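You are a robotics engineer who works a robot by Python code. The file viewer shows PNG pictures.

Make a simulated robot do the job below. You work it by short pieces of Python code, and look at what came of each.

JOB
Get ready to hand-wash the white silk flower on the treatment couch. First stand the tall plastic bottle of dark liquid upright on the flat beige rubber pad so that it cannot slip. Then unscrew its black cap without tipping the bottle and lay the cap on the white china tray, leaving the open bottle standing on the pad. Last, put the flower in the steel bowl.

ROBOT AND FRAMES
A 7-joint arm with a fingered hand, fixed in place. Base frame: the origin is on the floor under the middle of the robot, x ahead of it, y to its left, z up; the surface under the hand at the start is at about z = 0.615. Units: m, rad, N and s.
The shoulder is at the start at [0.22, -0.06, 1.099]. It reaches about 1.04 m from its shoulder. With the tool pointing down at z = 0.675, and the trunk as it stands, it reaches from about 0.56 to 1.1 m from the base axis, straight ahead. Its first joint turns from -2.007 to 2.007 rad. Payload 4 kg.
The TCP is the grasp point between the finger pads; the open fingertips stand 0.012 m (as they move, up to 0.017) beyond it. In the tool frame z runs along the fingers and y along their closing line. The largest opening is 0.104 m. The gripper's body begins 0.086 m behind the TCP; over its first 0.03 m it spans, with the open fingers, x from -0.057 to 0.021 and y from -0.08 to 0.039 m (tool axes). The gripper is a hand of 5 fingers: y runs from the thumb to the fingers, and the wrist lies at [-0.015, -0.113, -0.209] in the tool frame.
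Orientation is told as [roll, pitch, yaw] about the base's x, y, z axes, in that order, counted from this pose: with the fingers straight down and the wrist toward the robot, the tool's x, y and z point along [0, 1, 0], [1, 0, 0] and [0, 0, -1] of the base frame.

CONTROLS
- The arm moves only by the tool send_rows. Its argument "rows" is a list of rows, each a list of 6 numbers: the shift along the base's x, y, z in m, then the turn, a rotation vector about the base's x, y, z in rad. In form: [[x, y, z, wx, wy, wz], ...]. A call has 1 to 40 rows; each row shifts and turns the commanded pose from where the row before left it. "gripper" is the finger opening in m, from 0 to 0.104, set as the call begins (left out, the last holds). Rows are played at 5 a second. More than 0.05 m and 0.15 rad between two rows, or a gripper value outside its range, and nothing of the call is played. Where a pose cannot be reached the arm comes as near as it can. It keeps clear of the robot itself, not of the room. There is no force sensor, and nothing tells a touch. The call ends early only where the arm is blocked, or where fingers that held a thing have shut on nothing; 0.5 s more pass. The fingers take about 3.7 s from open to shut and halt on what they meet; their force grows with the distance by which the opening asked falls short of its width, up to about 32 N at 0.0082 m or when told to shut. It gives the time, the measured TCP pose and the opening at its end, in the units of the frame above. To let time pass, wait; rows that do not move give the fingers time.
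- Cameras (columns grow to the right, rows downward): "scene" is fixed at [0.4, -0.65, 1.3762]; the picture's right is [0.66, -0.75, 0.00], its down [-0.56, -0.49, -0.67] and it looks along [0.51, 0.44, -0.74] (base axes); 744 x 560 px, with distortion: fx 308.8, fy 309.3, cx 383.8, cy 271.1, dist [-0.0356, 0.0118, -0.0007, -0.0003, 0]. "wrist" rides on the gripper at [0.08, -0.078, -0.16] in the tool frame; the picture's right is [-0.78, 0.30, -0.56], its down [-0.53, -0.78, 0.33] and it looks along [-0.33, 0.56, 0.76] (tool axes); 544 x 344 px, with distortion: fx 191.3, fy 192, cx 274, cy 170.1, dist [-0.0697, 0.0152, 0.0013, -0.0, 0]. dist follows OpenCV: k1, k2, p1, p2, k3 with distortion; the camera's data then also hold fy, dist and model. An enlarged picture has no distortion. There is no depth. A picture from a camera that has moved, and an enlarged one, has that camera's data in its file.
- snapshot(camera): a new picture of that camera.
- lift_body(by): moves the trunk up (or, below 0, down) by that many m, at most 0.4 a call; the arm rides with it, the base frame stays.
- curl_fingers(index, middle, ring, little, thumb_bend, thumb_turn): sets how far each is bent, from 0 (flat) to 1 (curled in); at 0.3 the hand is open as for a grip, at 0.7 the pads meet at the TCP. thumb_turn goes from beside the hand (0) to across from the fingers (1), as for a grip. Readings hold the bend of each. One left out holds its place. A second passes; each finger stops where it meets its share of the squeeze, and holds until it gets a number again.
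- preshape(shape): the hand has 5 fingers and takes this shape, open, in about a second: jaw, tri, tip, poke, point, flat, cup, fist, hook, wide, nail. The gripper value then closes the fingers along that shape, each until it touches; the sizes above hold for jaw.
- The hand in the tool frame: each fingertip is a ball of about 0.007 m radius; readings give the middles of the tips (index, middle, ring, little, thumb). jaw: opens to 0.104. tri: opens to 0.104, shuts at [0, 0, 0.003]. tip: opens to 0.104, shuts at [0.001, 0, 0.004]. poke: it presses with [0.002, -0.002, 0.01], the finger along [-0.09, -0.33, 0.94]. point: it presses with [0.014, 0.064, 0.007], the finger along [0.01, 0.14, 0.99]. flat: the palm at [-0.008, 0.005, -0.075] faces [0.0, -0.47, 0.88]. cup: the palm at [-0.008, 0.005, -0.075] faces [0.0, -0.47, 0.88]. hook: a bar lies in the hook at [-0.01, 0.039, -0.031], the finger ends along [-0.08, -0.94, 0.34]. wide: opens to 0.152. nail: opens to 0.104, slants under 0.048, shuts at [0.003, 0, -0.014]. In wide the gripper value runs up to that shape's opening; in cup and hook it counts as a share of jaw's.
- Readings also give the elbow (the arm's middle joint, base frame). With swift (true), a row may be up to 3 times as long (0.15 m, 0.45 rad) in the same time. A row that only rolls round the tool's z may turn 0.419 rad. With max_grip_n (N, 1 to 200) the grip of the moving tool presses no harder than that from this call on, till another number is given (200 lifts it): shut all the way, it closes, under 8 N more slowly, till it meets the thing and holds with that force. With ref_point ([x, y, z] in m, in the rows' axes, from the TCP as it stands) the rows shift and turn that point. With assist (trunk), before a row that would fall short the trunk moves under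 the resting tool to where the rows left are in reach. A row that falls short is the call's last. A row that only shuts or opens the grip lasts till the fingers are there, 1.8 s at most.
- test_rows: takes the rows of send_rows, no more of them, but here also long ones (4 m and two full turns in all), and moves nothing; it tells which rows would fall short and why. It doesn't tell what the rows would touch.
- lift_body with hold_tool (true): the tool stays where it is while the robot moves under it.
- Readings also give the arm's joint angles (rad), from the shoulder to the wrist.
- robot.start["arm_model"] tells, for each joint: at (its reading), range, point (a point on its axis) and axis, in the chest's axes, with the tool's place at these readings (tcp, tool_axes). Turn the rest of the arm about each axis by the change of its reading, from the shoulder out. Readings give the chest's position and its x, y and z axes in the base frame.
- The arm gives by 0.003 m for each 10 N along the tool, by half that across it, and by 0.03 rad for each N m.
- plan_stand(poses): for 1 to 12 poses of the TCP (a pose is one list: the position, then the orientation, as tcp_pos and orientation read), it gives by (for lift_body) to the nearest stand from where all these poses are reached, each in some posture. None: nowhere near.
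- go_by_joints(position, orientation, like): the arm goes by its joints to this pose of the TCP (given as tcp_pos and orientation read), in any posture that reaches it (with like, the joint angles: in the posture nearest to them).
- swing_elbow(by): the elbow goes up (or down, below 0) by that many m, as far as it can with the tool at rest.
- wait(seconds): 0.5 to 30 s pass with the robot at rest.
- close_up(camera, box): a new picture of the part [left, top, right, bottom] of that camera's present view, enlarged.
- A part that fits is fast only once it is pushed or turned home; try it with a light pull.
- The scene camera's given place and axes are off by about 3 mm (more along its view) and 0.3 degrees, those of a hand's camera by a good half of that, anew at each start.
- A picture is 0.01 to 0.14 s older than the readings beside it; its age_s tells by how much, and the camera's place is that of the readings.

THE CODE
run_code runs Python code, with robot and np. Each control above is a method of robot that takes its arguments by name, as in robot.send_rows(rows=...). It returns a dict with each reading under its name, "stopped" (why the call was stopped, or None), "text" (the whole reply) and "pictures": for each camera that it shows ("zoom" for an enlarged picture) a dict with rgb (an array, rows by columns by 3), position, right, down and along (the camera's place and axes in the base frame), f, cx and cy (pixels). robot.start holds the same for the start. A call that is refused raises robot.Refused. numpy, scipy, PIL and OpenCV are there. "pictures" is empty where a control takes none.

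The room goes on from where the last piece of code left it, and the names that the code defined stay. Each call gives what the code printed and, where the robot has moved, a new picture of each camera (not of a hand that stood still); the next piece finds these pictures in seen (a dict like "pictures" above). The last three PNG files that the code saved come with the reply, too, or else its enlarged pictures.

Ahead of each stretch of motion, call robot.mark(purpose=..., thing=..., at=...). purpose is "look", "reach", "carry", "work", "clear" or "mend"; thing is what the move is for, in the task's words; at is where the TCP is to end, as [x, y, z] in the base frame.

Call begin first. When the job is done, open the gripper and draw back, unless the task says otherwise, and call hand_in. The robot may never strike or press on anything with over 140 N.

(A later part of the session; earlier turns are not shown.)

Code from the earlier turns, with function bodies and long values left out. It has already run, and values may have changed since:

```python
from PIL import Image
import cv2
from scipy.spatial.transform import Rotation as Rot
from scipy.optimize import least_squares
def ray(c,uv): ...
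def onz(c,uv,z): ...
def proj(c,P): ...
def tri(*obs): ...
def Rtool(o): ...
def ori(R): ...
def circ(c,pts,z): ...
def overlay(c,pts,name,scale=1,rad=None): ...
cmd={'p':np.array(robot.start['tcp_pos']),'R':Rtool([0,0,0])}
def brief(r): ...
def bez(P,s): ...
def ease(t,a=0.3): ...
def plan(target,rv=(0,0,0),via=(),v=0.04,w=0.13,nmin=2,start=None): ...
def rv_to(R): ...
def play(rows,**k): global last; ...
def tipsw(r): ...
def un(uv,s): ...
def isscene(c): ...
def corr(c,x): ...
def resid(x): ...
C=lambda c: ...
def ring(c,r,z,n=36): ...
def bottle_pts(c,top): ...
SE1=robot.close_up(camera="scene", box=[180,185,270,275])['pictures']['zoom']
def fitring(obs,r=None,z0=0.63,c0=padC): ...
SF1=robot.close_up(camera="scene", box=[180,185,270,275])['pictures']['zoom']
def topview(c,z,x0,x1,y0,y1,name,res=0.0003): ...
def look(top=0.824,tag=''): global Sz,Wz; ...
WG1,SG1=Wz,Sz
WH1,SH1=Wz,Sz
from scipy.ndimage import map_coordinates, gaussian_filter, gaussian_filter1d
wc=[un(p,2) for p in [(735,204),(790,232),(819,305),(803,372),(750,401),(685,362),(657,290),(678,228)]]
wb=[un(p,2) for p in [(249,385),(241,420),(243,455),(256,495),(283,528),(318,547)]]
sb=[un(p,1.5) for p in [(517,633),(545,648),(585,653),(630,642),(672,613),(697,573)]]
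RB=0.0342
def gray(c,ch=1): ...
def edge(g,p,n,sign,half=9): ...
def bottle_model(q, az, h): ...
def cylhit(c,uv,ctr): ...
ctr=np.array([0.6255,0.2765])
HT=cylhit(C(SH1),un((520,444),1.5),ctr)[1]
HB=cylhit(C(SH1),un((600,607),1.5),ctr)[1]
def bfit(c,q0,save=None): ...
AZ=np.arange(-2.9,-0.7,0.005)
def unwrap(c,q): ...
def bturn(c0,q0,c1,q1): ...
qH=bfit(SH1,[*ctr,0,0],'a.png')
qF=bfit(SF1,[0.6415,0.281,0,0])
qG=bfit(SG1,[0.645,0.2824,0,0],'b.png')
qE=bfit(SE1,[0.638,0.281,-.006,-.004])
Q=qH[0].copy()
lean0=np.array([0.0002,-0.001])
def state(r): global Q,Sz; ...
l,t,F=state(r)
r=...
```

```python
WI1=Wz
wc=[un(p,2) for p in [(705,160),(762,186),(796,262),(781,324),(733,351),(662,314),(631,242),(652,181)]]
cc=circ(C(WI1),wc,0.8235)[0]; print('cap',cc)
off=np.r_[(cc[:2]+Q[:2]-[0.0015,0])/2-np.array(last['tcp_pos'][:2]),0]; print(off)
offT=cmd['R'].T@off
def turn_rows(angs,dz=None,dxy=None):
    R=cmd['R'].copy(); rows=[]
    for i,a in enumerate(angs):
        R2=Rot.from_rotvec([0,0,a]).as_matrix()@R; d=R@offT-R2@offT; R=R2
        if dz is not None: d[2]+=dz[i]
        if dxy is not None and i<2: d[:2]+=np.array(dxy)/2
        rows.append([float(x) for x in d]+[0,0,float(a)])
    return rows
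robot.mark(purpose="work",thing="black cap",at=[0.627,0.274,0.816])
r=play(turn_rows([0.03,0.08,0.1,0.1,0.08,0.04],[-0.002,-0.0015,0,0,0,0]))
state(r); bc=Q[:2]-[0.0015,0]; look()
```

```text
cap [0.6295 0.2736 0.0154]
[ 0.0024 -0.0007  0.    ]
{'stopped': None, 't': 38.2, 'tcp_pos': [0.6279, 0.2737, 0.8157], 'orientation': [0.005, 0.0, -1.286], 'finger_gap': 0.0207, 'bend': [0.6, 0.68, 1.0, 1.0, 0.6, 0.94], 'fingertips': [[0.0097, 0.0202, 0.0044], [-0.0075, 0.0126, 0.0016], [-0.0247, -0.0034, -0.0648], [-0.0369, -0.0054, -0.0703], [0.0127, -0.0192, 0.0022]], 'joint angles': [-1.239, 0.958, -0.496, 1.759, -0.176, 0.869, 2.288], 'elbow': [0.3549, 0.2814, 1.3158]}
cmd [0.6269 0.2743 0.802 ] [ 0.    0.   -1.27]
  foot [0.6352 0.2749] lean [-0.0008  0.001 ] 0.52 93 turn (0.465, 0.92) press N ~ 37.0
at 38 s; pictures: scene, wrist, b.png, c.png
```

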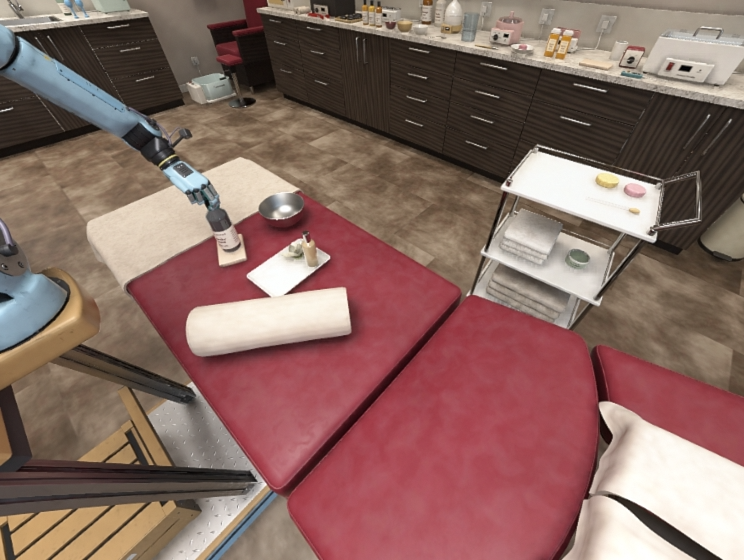

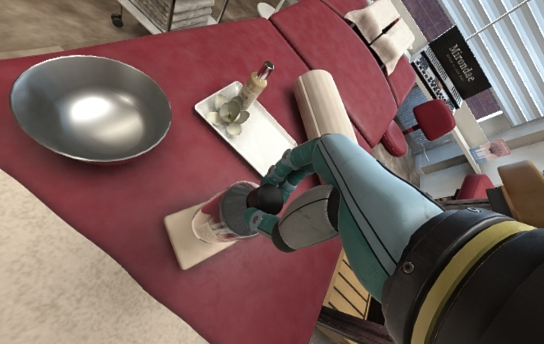

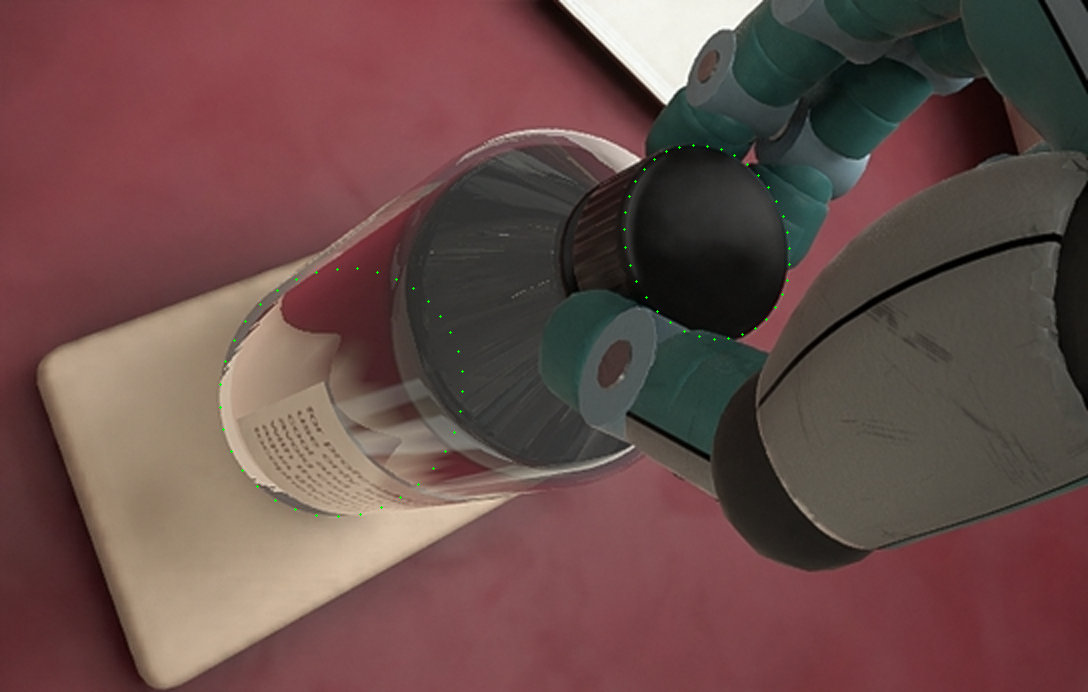

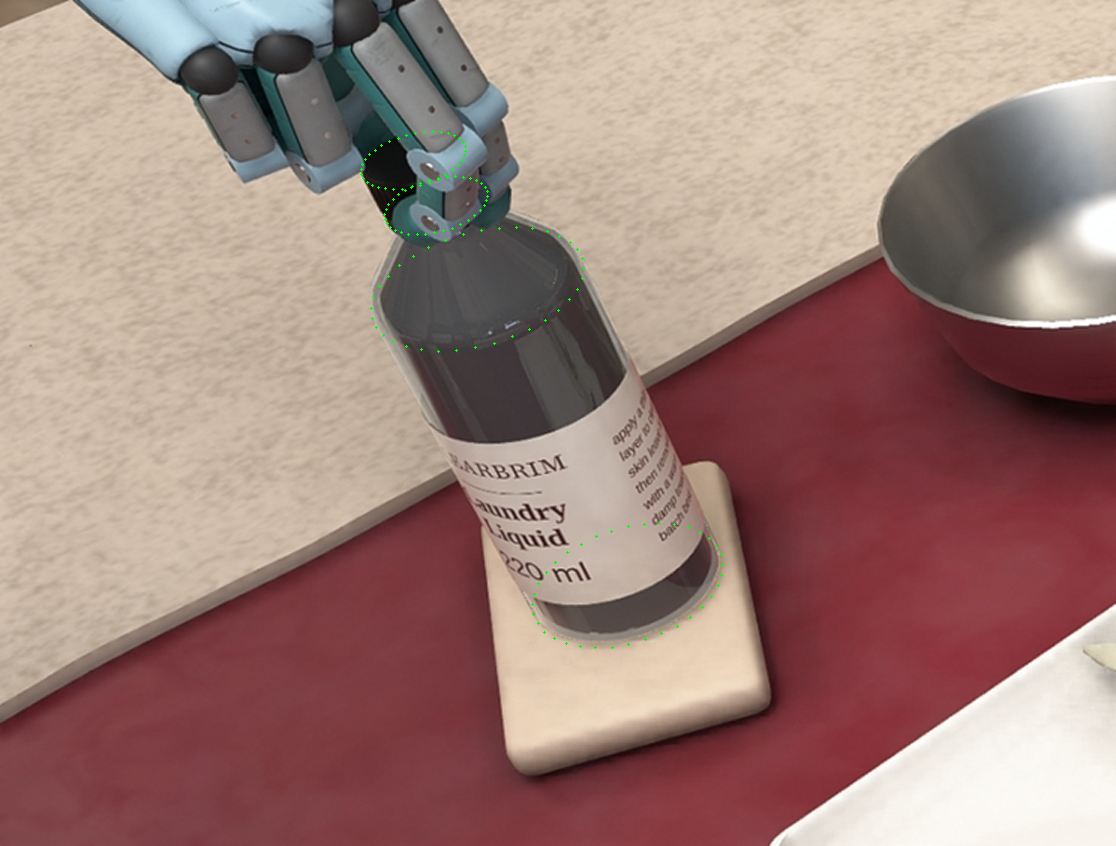

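```python
WJ1=Wz; rJ=last
def capstrip(c,ctr,top,turn,a0=-0.8,a1=2.0):
    az=np.arange(a0,a1,0.0028); hs=np.arange(0.0,0.02,0.00015); A,H=np.meshgrid(az+turn,hs)
    P=np.stack([ctr[0]+0.016*np.cos(A.ravel()),ctr[1]+0.016*np.sin(A.ravel()),top-H.ravel()],1)
    uv=proj(C(c),P).reshape(*A.shape,2).astype(np.float32)
    im=cv2.remap(np.ascontiguousarray(c['rgb']),uv[...,0],uv[...,1],cv2.INTER_CUBIC)
    return np.clip(im.astype(float)*2.8,0,255).astype(np.uint8)
cJ=circ(C(WJ1),[un(p,2) for p in [(697,145),(755,170),(789,248),(774,310),(735,337),(652,297),(622,228),(643,166)]],0.8235)[0]; print(cJ)
Image.fromarray(np.vstack([capstrip(WH1,[0.6244,0.2771],0.8235,0),capstrip(WI1,[0.6295,0.2736],0.8235,0.245),capstrip(WJ1,cJ,0.8235,0.465)])).save('a.png')
print('cap in tool',Rtool(rJ['orientation']).T@(np.r_[cJ[:2],0.8235]-rJ['tcp_pos']))
B=robot.close_up(camera="scene", box=[160,150,240,230])['pictures']['zoom']; Image.fromarray(B['rgb']).resize((1116,846),Image.BICUBIC).save('b.png')
B=robot.close_up(camera="wrist", box=[225,125,375,255]); print(B['text']); Image.fromarray(B['pictures']['zoom']['rgb']).resize((1088,692),Image.BICUBIC).save('c.png')
```

```text
[0.6336 0.2743 0.0157]
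cap in tool [ 0.0057  0.001  -0.0078]
2.60 times; it has an f, cx and cy of its own
at 38 s; pictures: a.png, b.png, c.png
```

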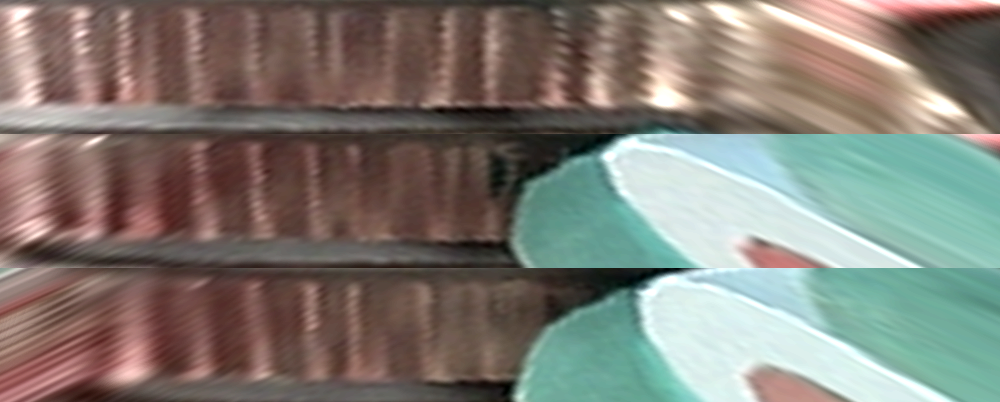

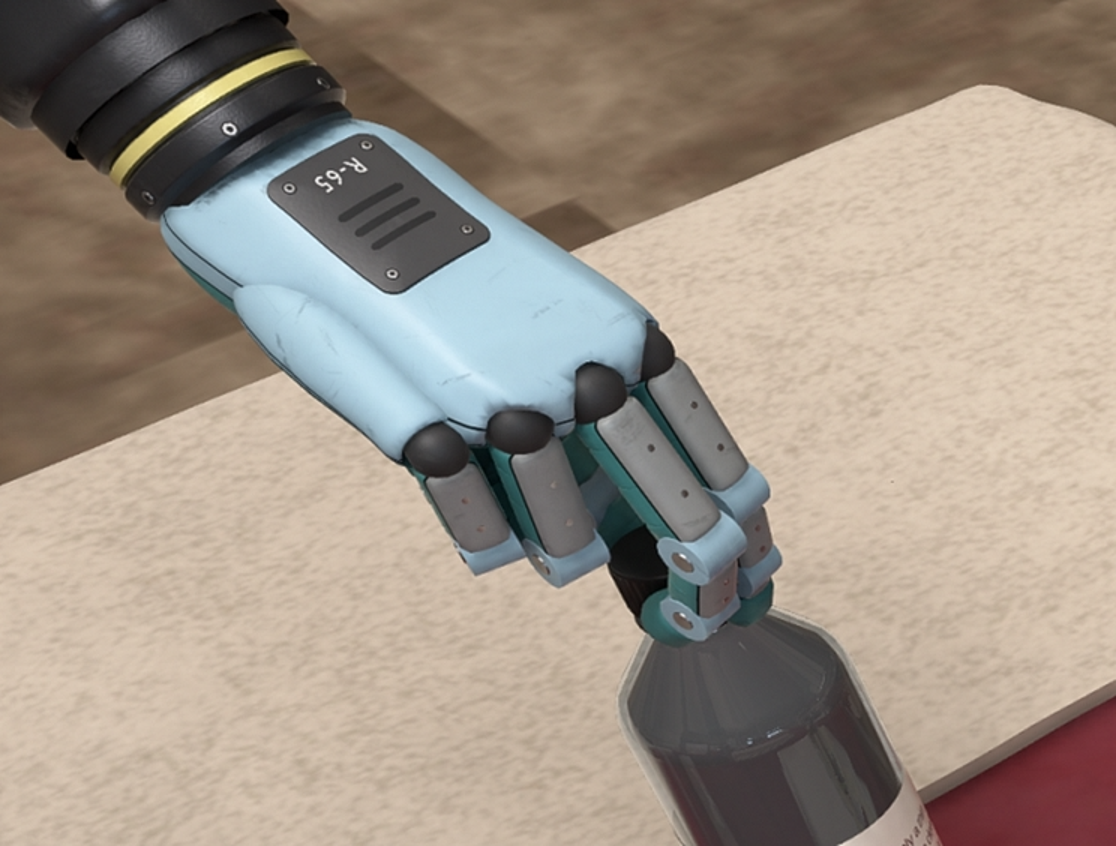

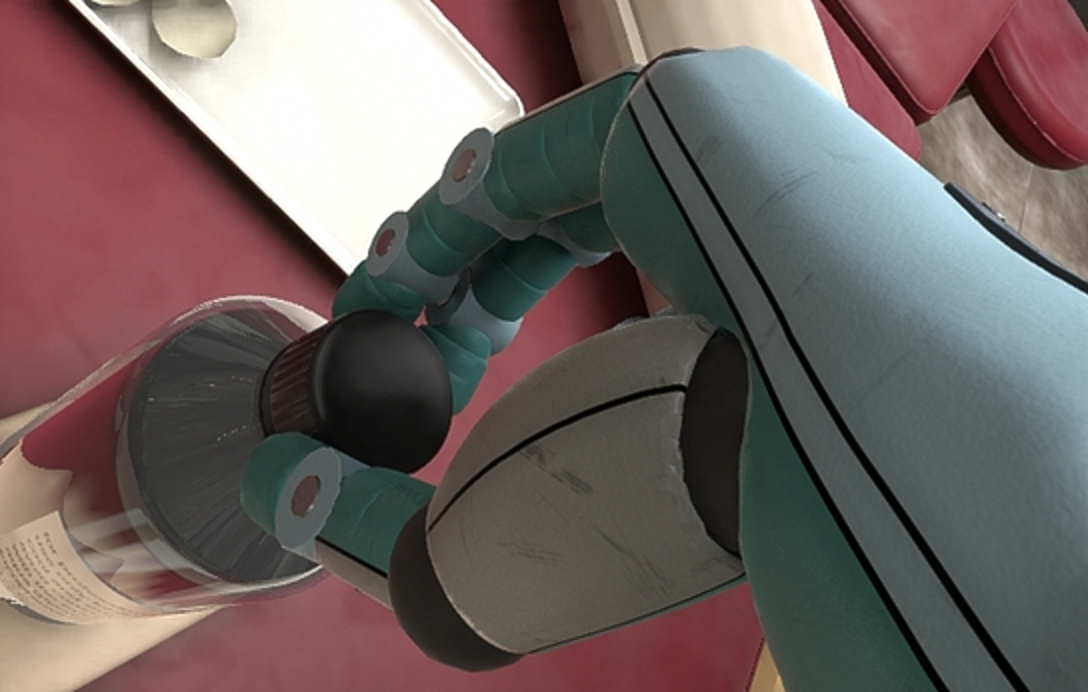

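```python
def Rtilt(yaw,phi): return Rtool([0,0,yaw])@Rot.from_rotvec([0,-phi,0]).as_matrix()
PHI=np.radians(30); YAW=-1.3
print(Rtilt(YAW,PHI)[:,0])
un_rows=[[0,0,0.001,0,0,-0.06],[0.001,0,0.003,0,0,-0.1],[0.001,0,0.004,0,0,-0.1],[0,0,0.004,0,0,-0.05]]
Ra=Rot.from_rotvec([0,0,-0.31]).as_matrix()@cmd['R']
rv=Rot.from_matrix(Rtilt(YAW,PHI)@Ra.T).as_rotvec()
t=robot.test_rows(rows=un_rows+[[0,0,0.004,*map(float,rv)]]+[[0,0,0,0,0,0.25]]*24)['text']; print(t)
robot.mark(purpose="mend",thing="black cap",at=[0.630,0.274,0.819])
play(un_rows)
r=play([[0]*6],gripper=0.05)
r=play(plan(cmd['p']+[0,0,0.0025],rv))
state(r); bc=Q[:2]-[0.0015,0]; look(); WK1,SK1=Wz,Sz; rK=r
```

```text
[ 0.8345  0.2317 -0.5   ]
every row is in reach
fingertips at the last pose, as now bent (base frame): [[0.634, 0.255, 0.811], [0.62, 0.263, 0.823], [0.639, 0.279, 0.889], [0.631, 0.281, 0.899], [0.638, 0.293, 0.812]]
{'stopped': None, 't': 39.4, 'tcp_pos': [0.628, 0.2743, 0.8164], 'orientation': [0.001, -0.003, -1.577], 'finger_gap': 0.0192, 'bend': [0.6, 0.64, 1.0, 1.0, 0.6, 0.97], 'fingertips': [[0.0103, 0.0192, 0.0037], [-0.0074, 0.0154, 0.0034], [-0.0247, -0.0034, -0.0648], [-0.0369, -0.0054, -0.0703], [0.0085, -0.0187, 0.0018]], 'joint angles': [-1.189, 0.99, -0.49, 1.656, -0.031, 1.051, 2.4], 'elbow': [0.378, 0.2794, 1.3033]}
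cmd [0.6289 0.2743 0.814 ] [ 0.    0.   -1.58]
{'stopped': None, 't': 41.3, 'tcp_pos': [0.6277, 0.2747, 0.8175], 'orientation': [-0.004, -0.001, -1.577], 'finger_gap': 0.0504, 'bend': [0.51, 0.5, 0.95, 0.97, 0.51, 1.0], 'fingertips': [[0.0091, 0.0322, 0.0041], [-0.0076, 0.0315, 0.0043], [-0.0253, -0.0074, -0.0557], [-0.0373, -0.0082, -0.0629], [-0.0004, -0.0331, 0.0029]], 'joint angles': [-1.187, 0.991, -0.489, 1.656, -0.03, 1.049, 2.398], 'elbow': [0.3767, 0.2818, 1.2992]}
cmd [0.6289 0.2743 0.814 ] [ 0.    0.   -1.58]
{'stopped': None, 't': 43.1, 'tcp_pos': [0.6268, 0.2759, 0.8174], 'orientation': [-0.524, -0.006, -1.301], 'finger_gap': 0.0504, 'bend': [0.51, 0.5, 0.95, 0.96, 0.51, 1.0], 'fingertips': [[0.0091, 0.0322, 0.0041], [-0.0081, 0.0331, 0.004], [-0.0253, -0.0074, -0.0557], [-0.0365, -0.0078, -0.0623], [-0.0004, -0.0331, 0.0029]], 'joint angles': [-0.986, 1.087, -0.323, 1.389, -0.096, 1.412, 1.897], 'elbow': [0.4467, 0.261, 1.2627]}
cmd [0.6289 0.2743 0.8165] [-0.5236 -0.     -1.3   ]
  foot [0.6343 0.2743] lean [-0.0003  0.0002] 0.47 94 turn (0.42, 0.93) press N ~ -5.7
at 43 s; pictures: scene, wrist, b.png, c.png
```

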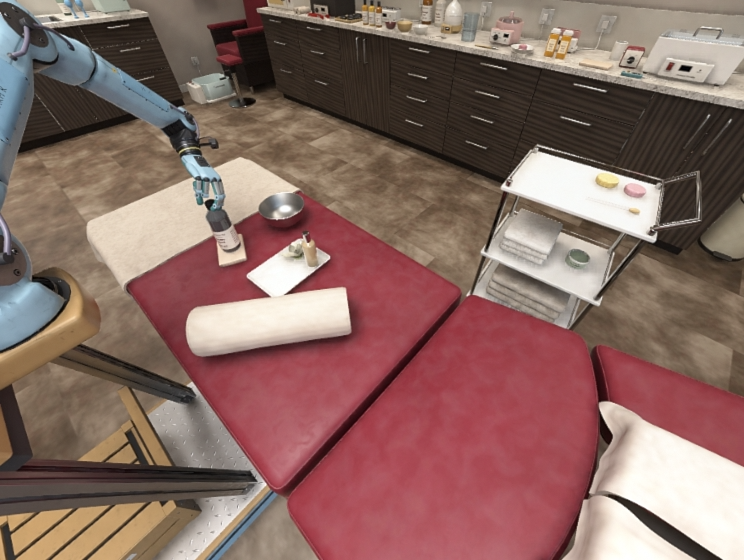

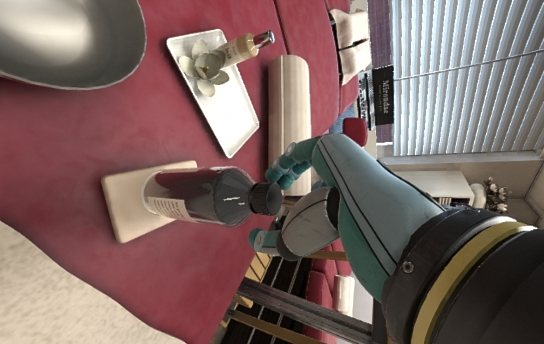

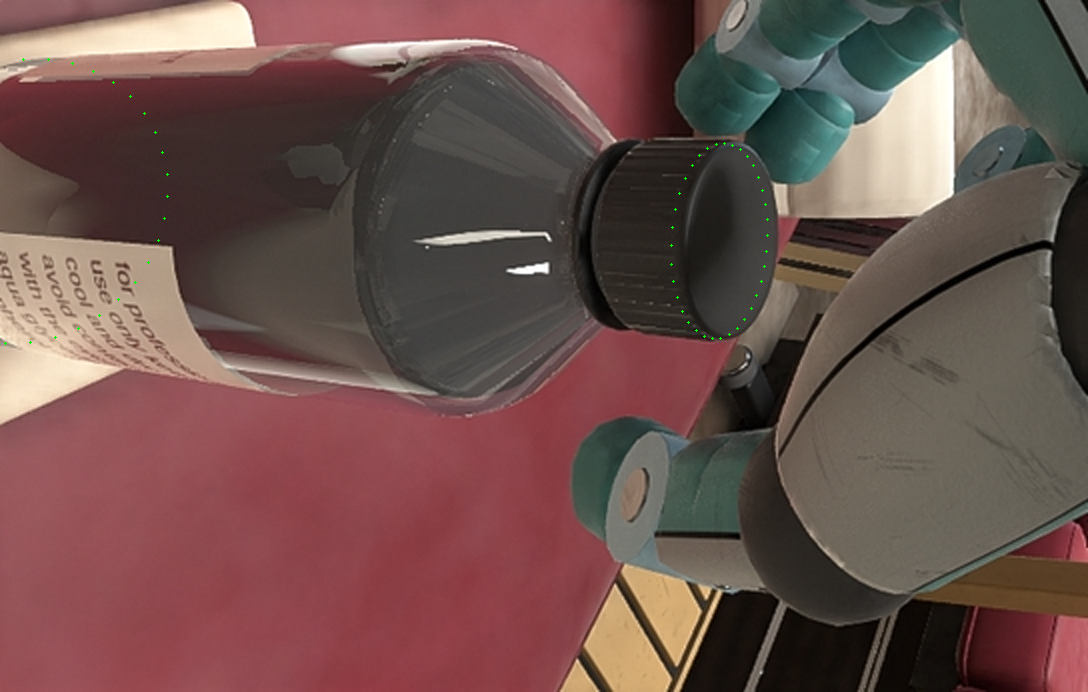

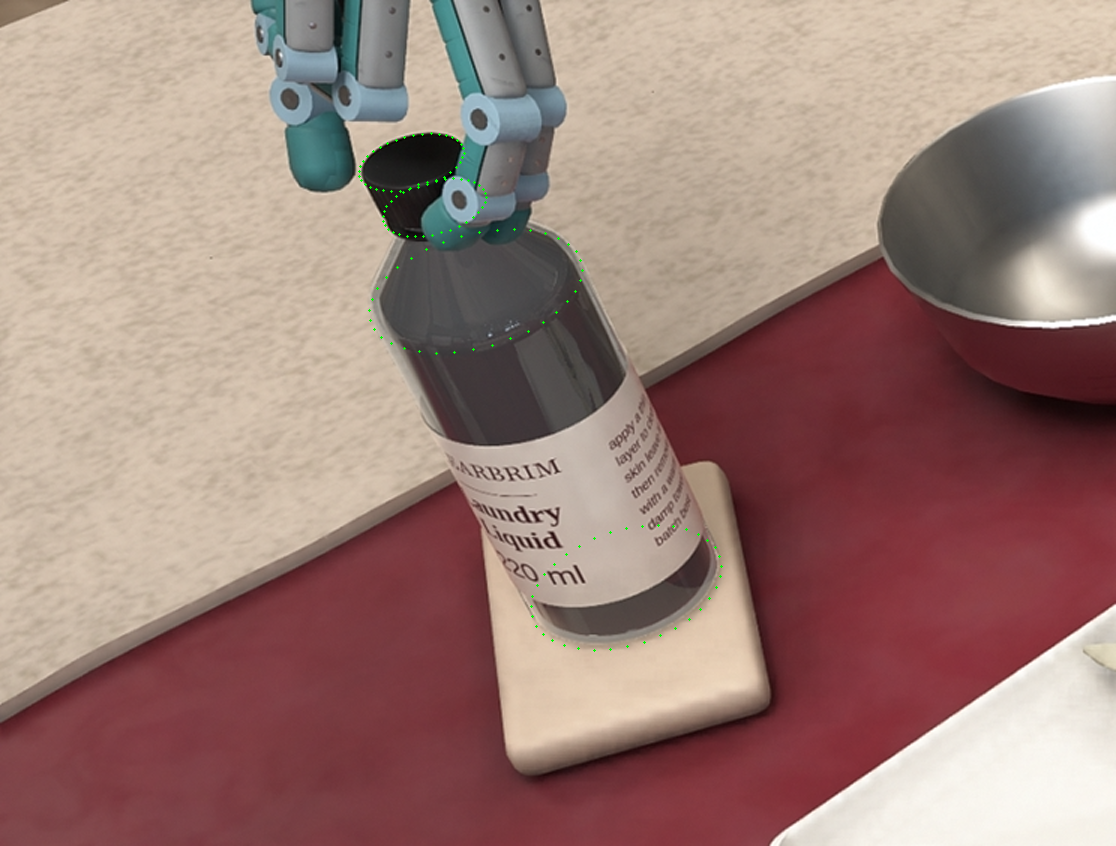

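```python
wc=[un(p,2) for p in [(728,140),(762,165),(777,235),(760,310),(722,340),(690,315),(679,245),(694,172)]]
sc=[un(p,1.5) for p in [(362,173),(380,147),(425,132),(455,137),(385,190),(425,184)]]
cK=fitring([(C(WK1),wc),(C(SK1),sc)],z0=0.825,c0=bc)[0]; print(cK, circ(C(WK1),wc,0.8237))
cK=np.r_[circ(C(WK1),wc,0.824)[0][:2],0.824]
xh=Rtool([0,0,YAW])[:,0]
tg=cK+0.0017*xh+[0,0,-0.0042]; d=tg-np.array(rK['tcp_pos']); print(tg,d)
robot.mark(purpose="reach",thing="black cap",at=[float(v) for v in tg])
r=play(plan(cmd['p']+d,nmin=2),gripper=0.042)
r=play([[0]*6],gripper=0.0); rL0=r
zoff=r['tcp_pos'][2]-cmd['p'][2]; kz=0.0002625
def state(r):
    global Q,Sz
    Sz=robot.close_up(camera="scene", box=[180,185,270,275])['pictures']['zoom']
    q,e,n=bfit(Sz,Q); Q=q; t=bturn(SK1,qK,Sz,q)
    F=(r['tcp_pos'][2]-cmd['p'][2]-zoff)/kz
    lag=Rot.from_matrix(cmd['R']@Rtool(r['orientation']).T).as_rotvec()
    print('  foot',q[:2],'lean',q[2:]-lean0,e,n,'turn',t,'press N ~',round(F,1),'lag',lag)
    return q[2:]-lean0,t[0],F
qK=Q.copy(); lean0=qK[2:].copy()
robot.mark(purpose="work",thing="black cap",at=[float(v) for v in tg-[0,0,0.003]])
r=play([[0,0,-0.003,0,0,0]]*4)
l,t,F=state(r); look()
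```

```text
[0.6329 0.2732 0.8251 0.0159] (array([0.6304, 0.2718, 0.0163]), np.float64(0.00025032620279247936))
[0.6324 0.2727 0.8198] [ 0.0056 -0.0032  0.0024]
{'stopped': None, 't': 44.1, 'tcp_pos': [0.6341, 0.2723, 0.8209], 'orientation': [-0.524, -0.006, -1.302], 'finger_gap': 0.0411, 'bend': [0.54, 0.54, 0.95, 0.96, 0.54, 1.0], 'fingertips': [[0.009, 0.028, 0.0042], [-0.0087, 0.0284, 0.0046], [-0.0251, -0.0069, -0.0547], [-0.036, -0.008, -0.0618], [0.0004, -0.0289, 0.0027]], 'joint angles': [-0.976, 1.087, -0.326, 1.381, -0.099, 1.417, 1.887], 'elbow': [0.4537, 0.2583, 1.2636]}
cmd [0.6345 0.271  0.8189] [-0.5236 -0.     -1.3   ]
{'stopped': None, 't': 46.0, 'tcp_pos': [0.6338, 0.2722, 0.8206], 'orientation': [-0.524, -0.006, -1.302], 'finger_gap': 0.0218, 'bend': [0.62, 0.65, 0.99, 1.0, 0.58, 1.0], 'fingertips': [[0.0094, 0.0173, 0.0042], [-0.0093, 0.015, 0.0032], [-0.0254, -0.0067, -0.0604], [-0.0359, -0.0085, -0.0659], [-0.0005, -0.0219, 0.0027]], 'joint angles': [-0.976, 1.087, -0.326, 1.382, -0.099, 1.415, 1.888], 'elbow': [0.4512, 0.2608, 1.2618]}
cmd [0.6345 0.271  0.8189] [-0.5236 -0.     -1.3   ]
{'stopped': None, 't': 47.1, 'tcp_pos': [0.6333, 0.2728, 0.8159], 'orientation': [-0.522, -0.007, -1.301], 'finger_gap': 0.0203, 'bend': [0.63, 0.67, 1.0, 1.0, 0.58, 1.0], 'fingertips': [[0.0069, 0.0164, 0.0025], [-0.0109, 0.0131, 0.0031], [-0.0252, -0.0038, -0.0656], [-0.0372, -0.006, -0.0701], [-0.0033, -0.0214, 0.0016]], 'joint angles': [-0.976, 1.1, -0.326, 1.374, -0.099, 1.415, 1.892], 'elbow': [0.4529, 0.2592, 1.2567]}
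cmd [0.6345 0.271  0.8069] [-0.5236 -0.     -1.3   ]
  foot [0.635  0.2742] lean [0.0002 0.    ] 0.49 94 turn (0.025, 0.99) press N ~ 27.8 lag [0.0063 0.0034 0.001 ]
at 47 s; pictures: scene, wrist, b.png, c.png
```

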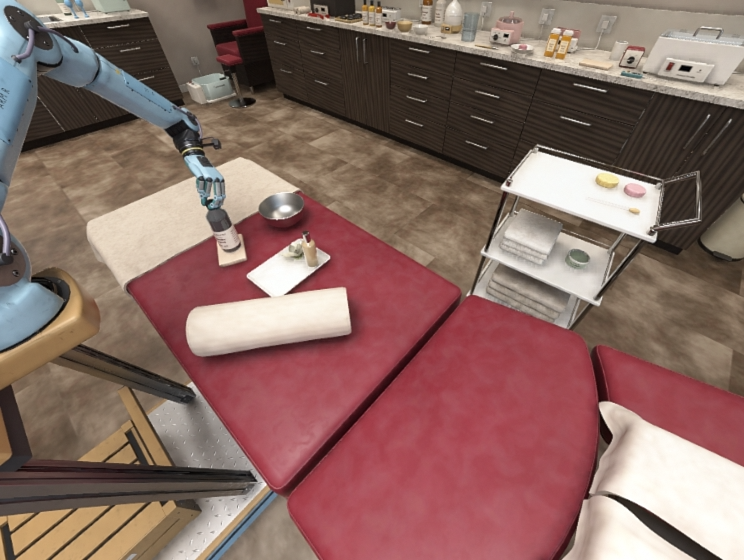

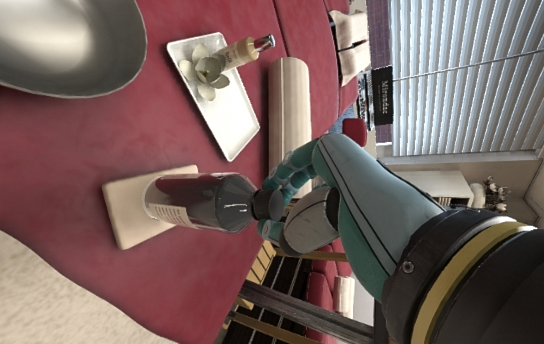

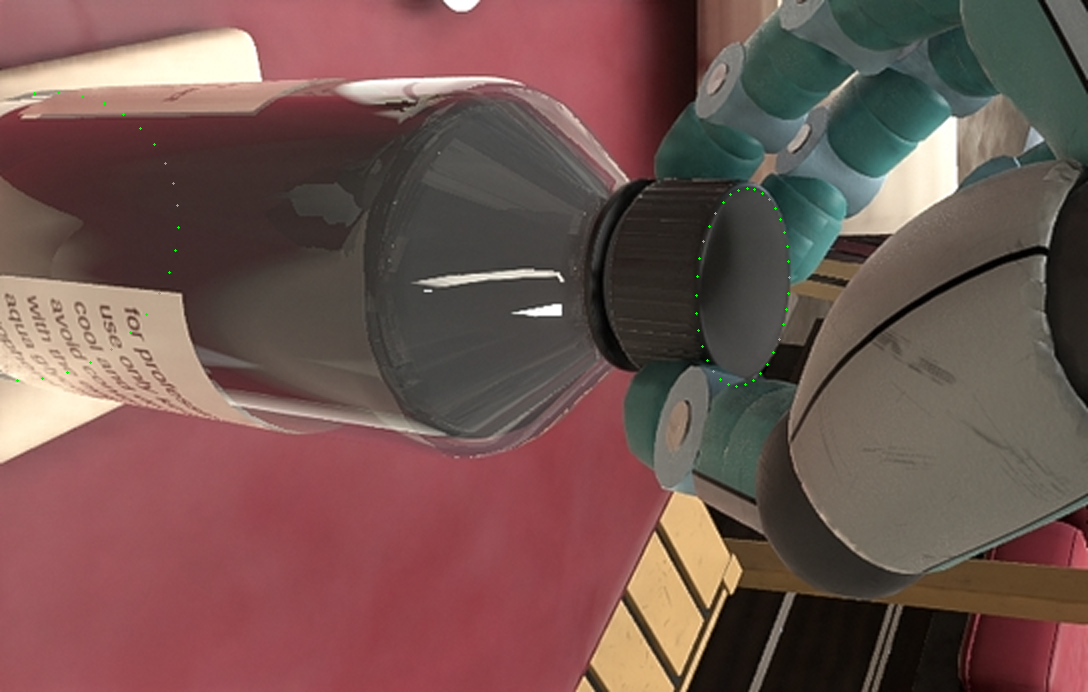

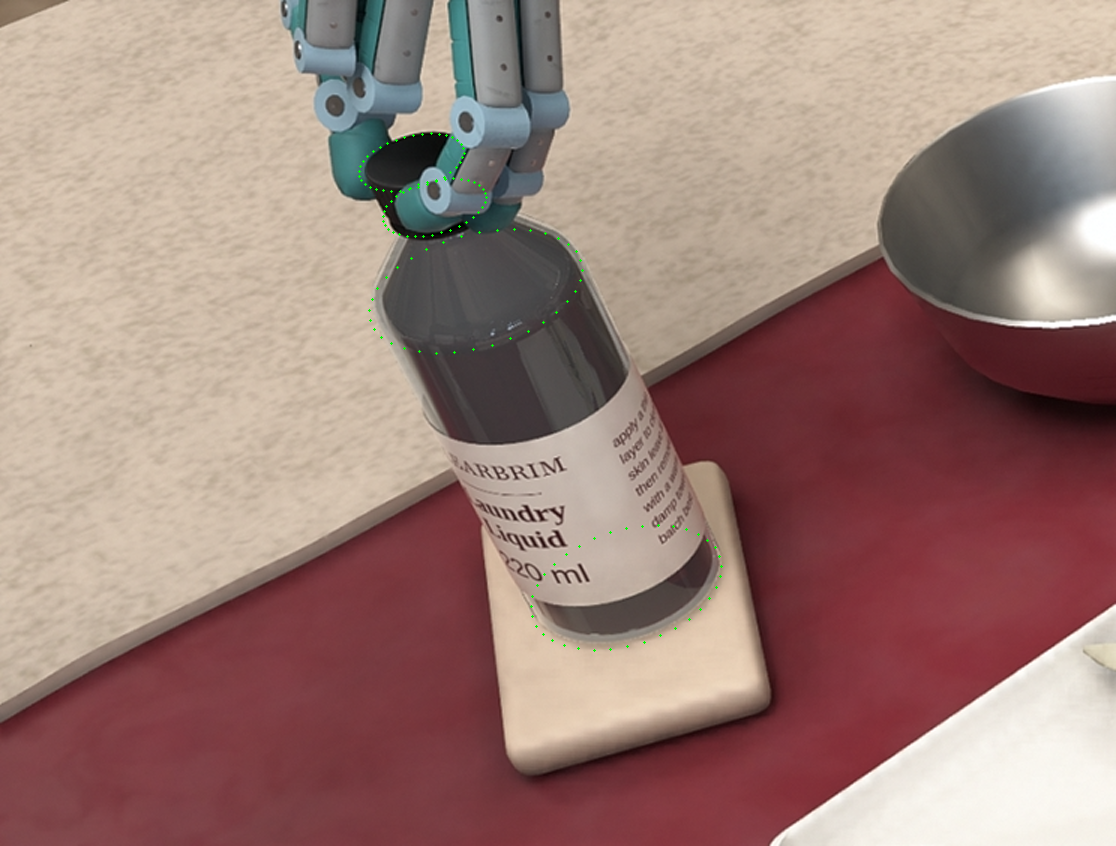

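```python
robot.mark(purpose="work",thing="black cap",at=[0.631,0.273,0.814])
offT=np.array([0,0.011,0.0])
r=play(turn_rows([0.03,0.07,0.08,0.06],[-0.002,-0.002,-0.001,-0.0005])); l,t,F=state(r)
if r['stopped'] is None and r['fingertips'][4][0]<0.006 and r['tcp_pos'][2]>0.811 and np.linalg.norm(l)<0.003:
    offT=np.array([0,0.007,0.0])
    r=play(turn_rows([0.05,0.08,0.07],[-0.001,-0.0005,0],dxy=-l if np.linalg.norm(l)>0.001 else None)); l,t,F=state(r)
bc=Q[:2]-[0.0015,0]; look()
```

```text
{'stopped': None, 't': 48.4, 'tcp_pos': [0.6339, 0.2705, 0.8144], 'orientation': [-0.523, -0.01, -1.069], 'finger_gap': 0.021, 'bend': [0.62, 0.68, 1.0, 1.0, 0.58, 1.0], 'fingertips': [[0.0055, 0.0181, 0.0028], [-0.0098, 0.0117, 0.0014], [-0.0252, -0.0038, -0.0656], [-0.0372, -0.006, -0.0701], [-0.0007, -0.0203, 0.0021]], 'joint angles': [-1.021, 1.072, -0.309, 1.445, -0.236, 1.306, 1.81], 'elbow': [0.4353, 0.2654, 1.2686]}
cmd [0.6321 0.27   0.8014] [-0.5236 -0.     -1.06  ]
code21:14: RuntimeWarning: invalid value encountered in scalar divide
  return (t[max(i-6,0):i+7]*w).sum()/w.sum(), d[i]*4
  foot [0.6356 0.274 ] lean [0.     0.0002] 0.52 94 turn (0.055, 0.99) press N ~ 43.0 lag [0.0085 0.0054 0.009 ]
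{'stopped': None, 't': 49.3, 'tcp_pos': [0.6326, 0.2699, 0.8148], 'orientation': [-0.524, -0.004, -0.877], 'finger_gap': 0.0211, 'bend': [0.61, 0.68, 1.0, 1.0, 0.58, 1.0], 'fingertips': [[0.0059, 0.019, 0.0037], [-0.0098, 0.0117, 0.0014], [-0.0252, -0.0038, -0.0656], [-0.0372, -0.006, -0.0701], [0.0021, -0.019, 0.002]], 'joint angles': [-1.065, 1.042, -0.314, 1.522, -0.335, 1.192, 1.742], 'elbow': [0.415, 0.2699, 1.2773]}
cmd [0.631  0.2692 0.7999] [-0.5236 -0.     -0.86  ]
  foot [0.6363 0.2736] lean [0.     0.0002] 0.34 92 turn (0.095, 0.99) press N ~ 50.3 lag [0.0033 0.0023 0.017 ]
at 49 s; pictures: scene, wrist, b.png, c.png
```

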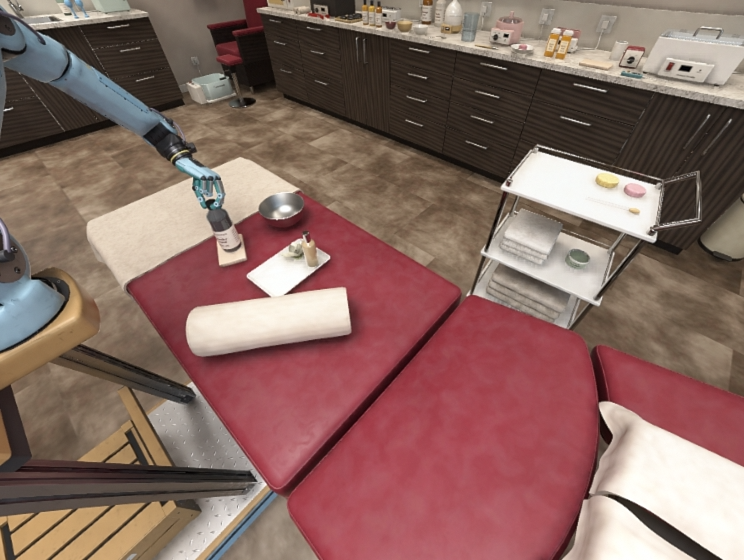

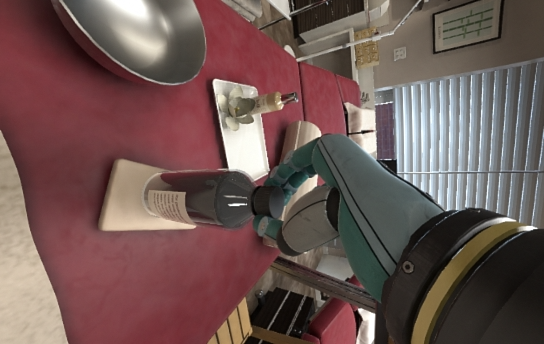

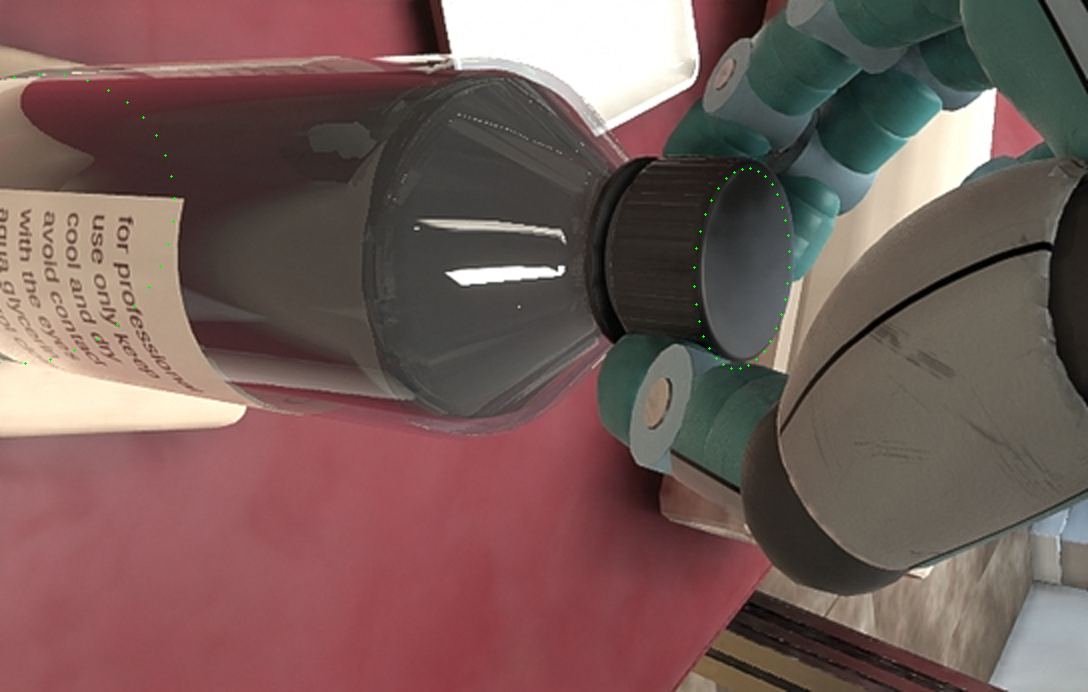

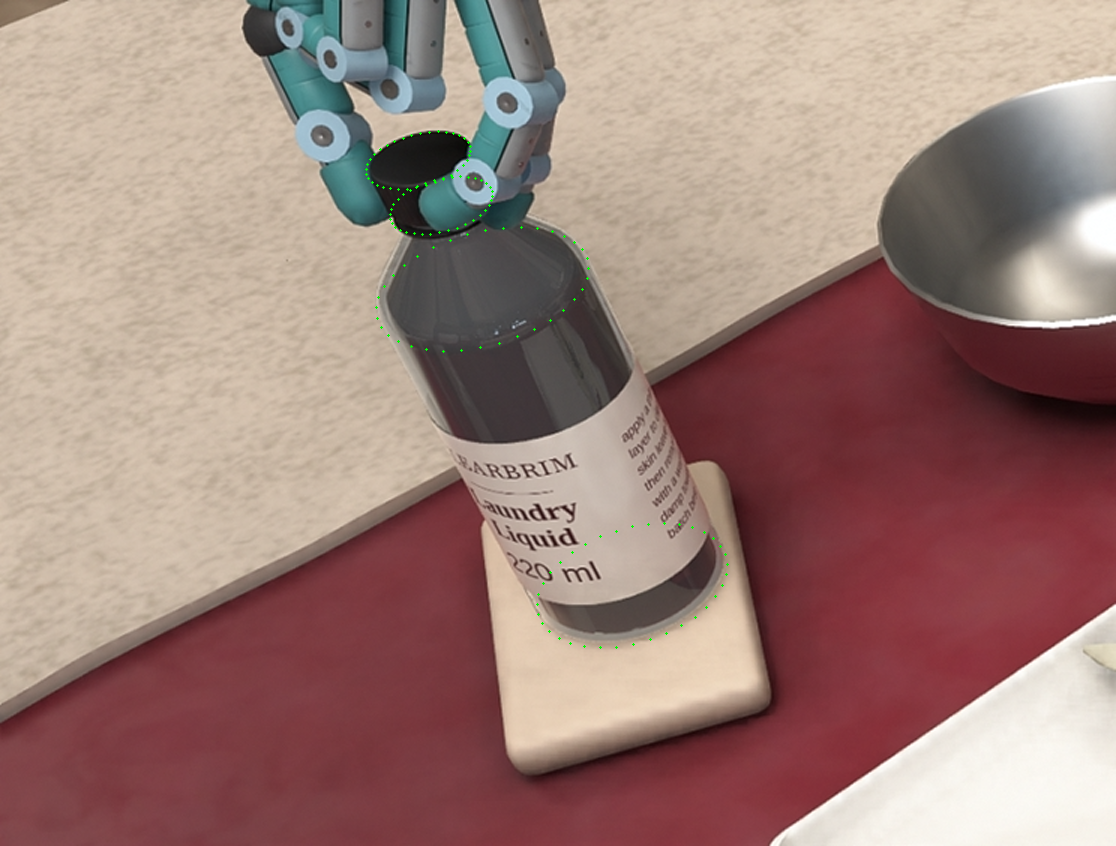

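```python
def capfit(c,c0,top=0.824):
    # centre from the cap's dark outline in the wrist picture (fixed height)
    return c0
hist=[(WK1,cK[:2]+[0.001,0.0005],0.0),(Wz,Q[:2]-[0.0022,0.0012],t)]
offT=np.array([0.003,0.011,0.0])
robot.mark(purpose="work",thing="black cap",at=[0.631,0.268,0.814])
r=play(turn_rows([0.05,0.08,0.08,0.06],[-0.001,0,0,0])); l,t,F=state(r)
bc=Q[:2]-[0.0022,0.0012]; look(); hist.append((Wz,bc.copy(),t))
Image.fromarray(np.vstack([capstrip(c,p,0.8245,tt,-0.3,2.5) for c,p,tt in hist])).save('a.png')
```

```text
{'stopped': 'stopped in row 4: the held thing left the tool; the commanded pose is now the measured one', 't': 50.6, 'tcp_pos': [0.6282, 0.2692, 0.8014], 'orientation': [-0.525, -0.001, -0.592], 'finger_gap': 0.0018, 'bend': [0.68, 0.71, 0.95, 0.96, 0.69, 1.0], 'fingertips': [[0.0082, 0.0095, 0.0041], [-0.0087, 0.0046, 0.0039], [-0.0253, -0.0072, -0.0555], [-0.0353, -0.0082, -0.0621], [0.0012, -0.0094, 0.0036]], 'joint angles': [-1.14, 1.018, -0.332, 1.651, -0.489, 0.993, 1.686], 'elbow': [0.3897, 0.2826, 1.2881]}
cmd [0.6295 0.2666 0.7989] [-0.5236 -0.     -0.59  ]
code21:56: RuntimeWarning: invalid value encountered in scalar divide
  x=a[:,max(0,-k):n-max(0,k)];y=b[:,max(0,k):n-max(0,-k)]; sc.append((x*y).sum()/np.sqrt((x*x).sum()*(y*y).sum()))
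  foot [ 0.3592 -0.9642] lean [-0.4007 -1.8579] 0.0 0 turn (-1.3, nan) press N ~ 3.0 lag [0.0017 0.     0.002 ]
at 51 s; pictures: scene, wrist, b.png, c.png, a.png
```

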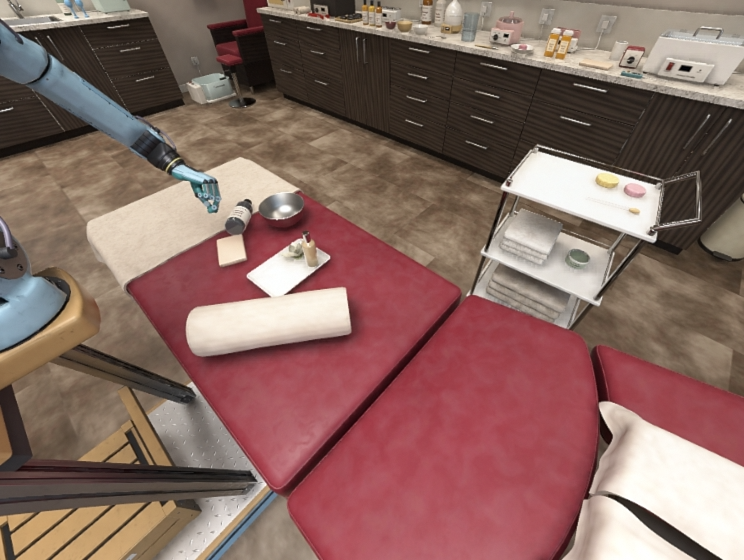

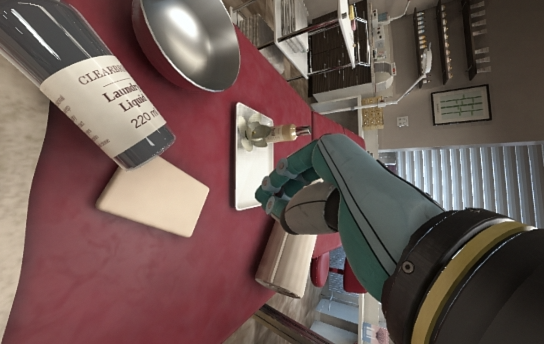

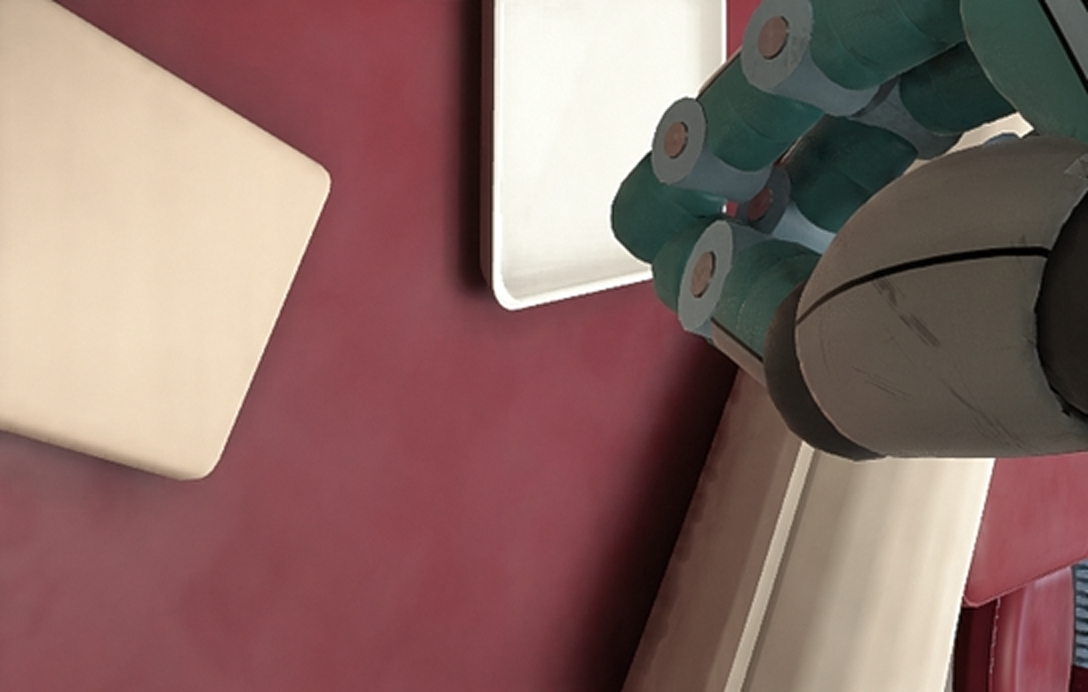

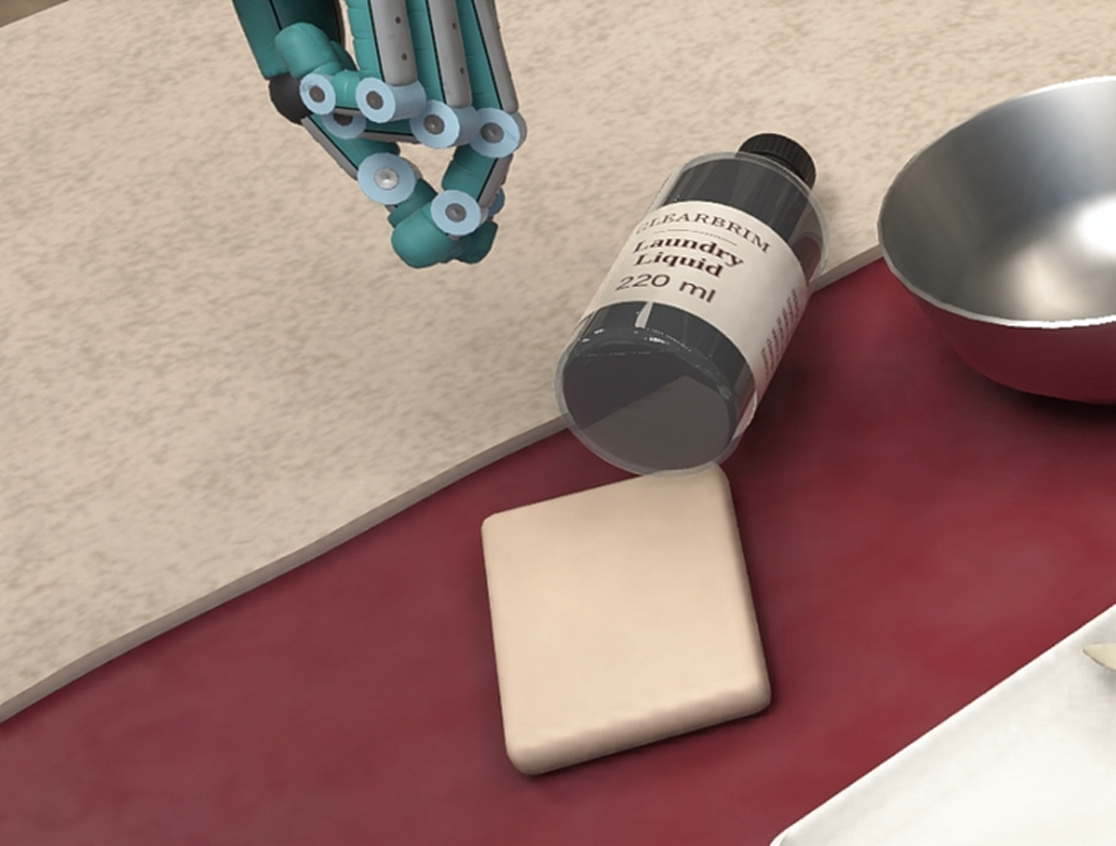

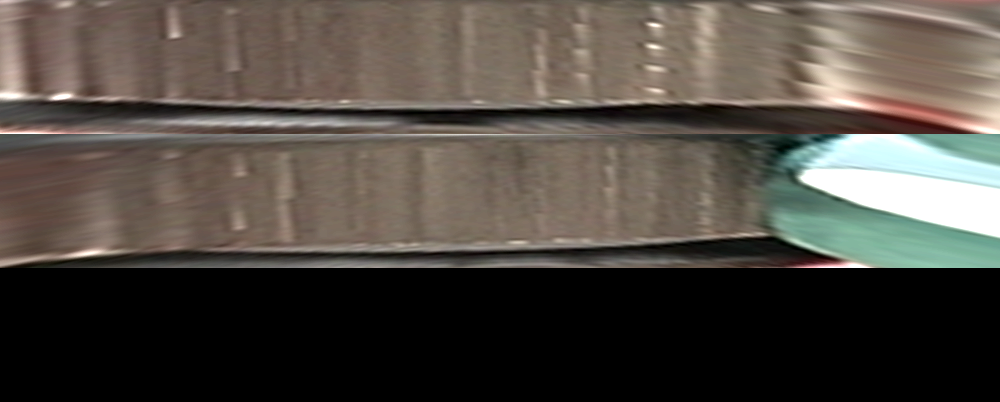

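```python
cmd['p']=np.array(last['tcp_pos']); cmd['R']=Rtool(last['orientation'])
rM=last
s=robot.snapshot(camera="scene"); print(s['text']); SM=s['pictures']['scene']
WM=robot.snapshot(camera="wrist")['pictures']['wrist']
SM1=robot.close_up(camera="scene", box=[170,150,330,270])['pictures']['zoom']
Image.fromarray(SM['rgb']).save('a.png'); Image.fromarray(WM['rgb']).resize((1088,688),Image.BICUBIC).save('b.png'); Image.fromarray(SM1['rgb']).resize((1116,846),Image.BICUBIC).save('c.png')
```

```text
taken
at 51 s; pictures: a.png, b.png, c.png
```

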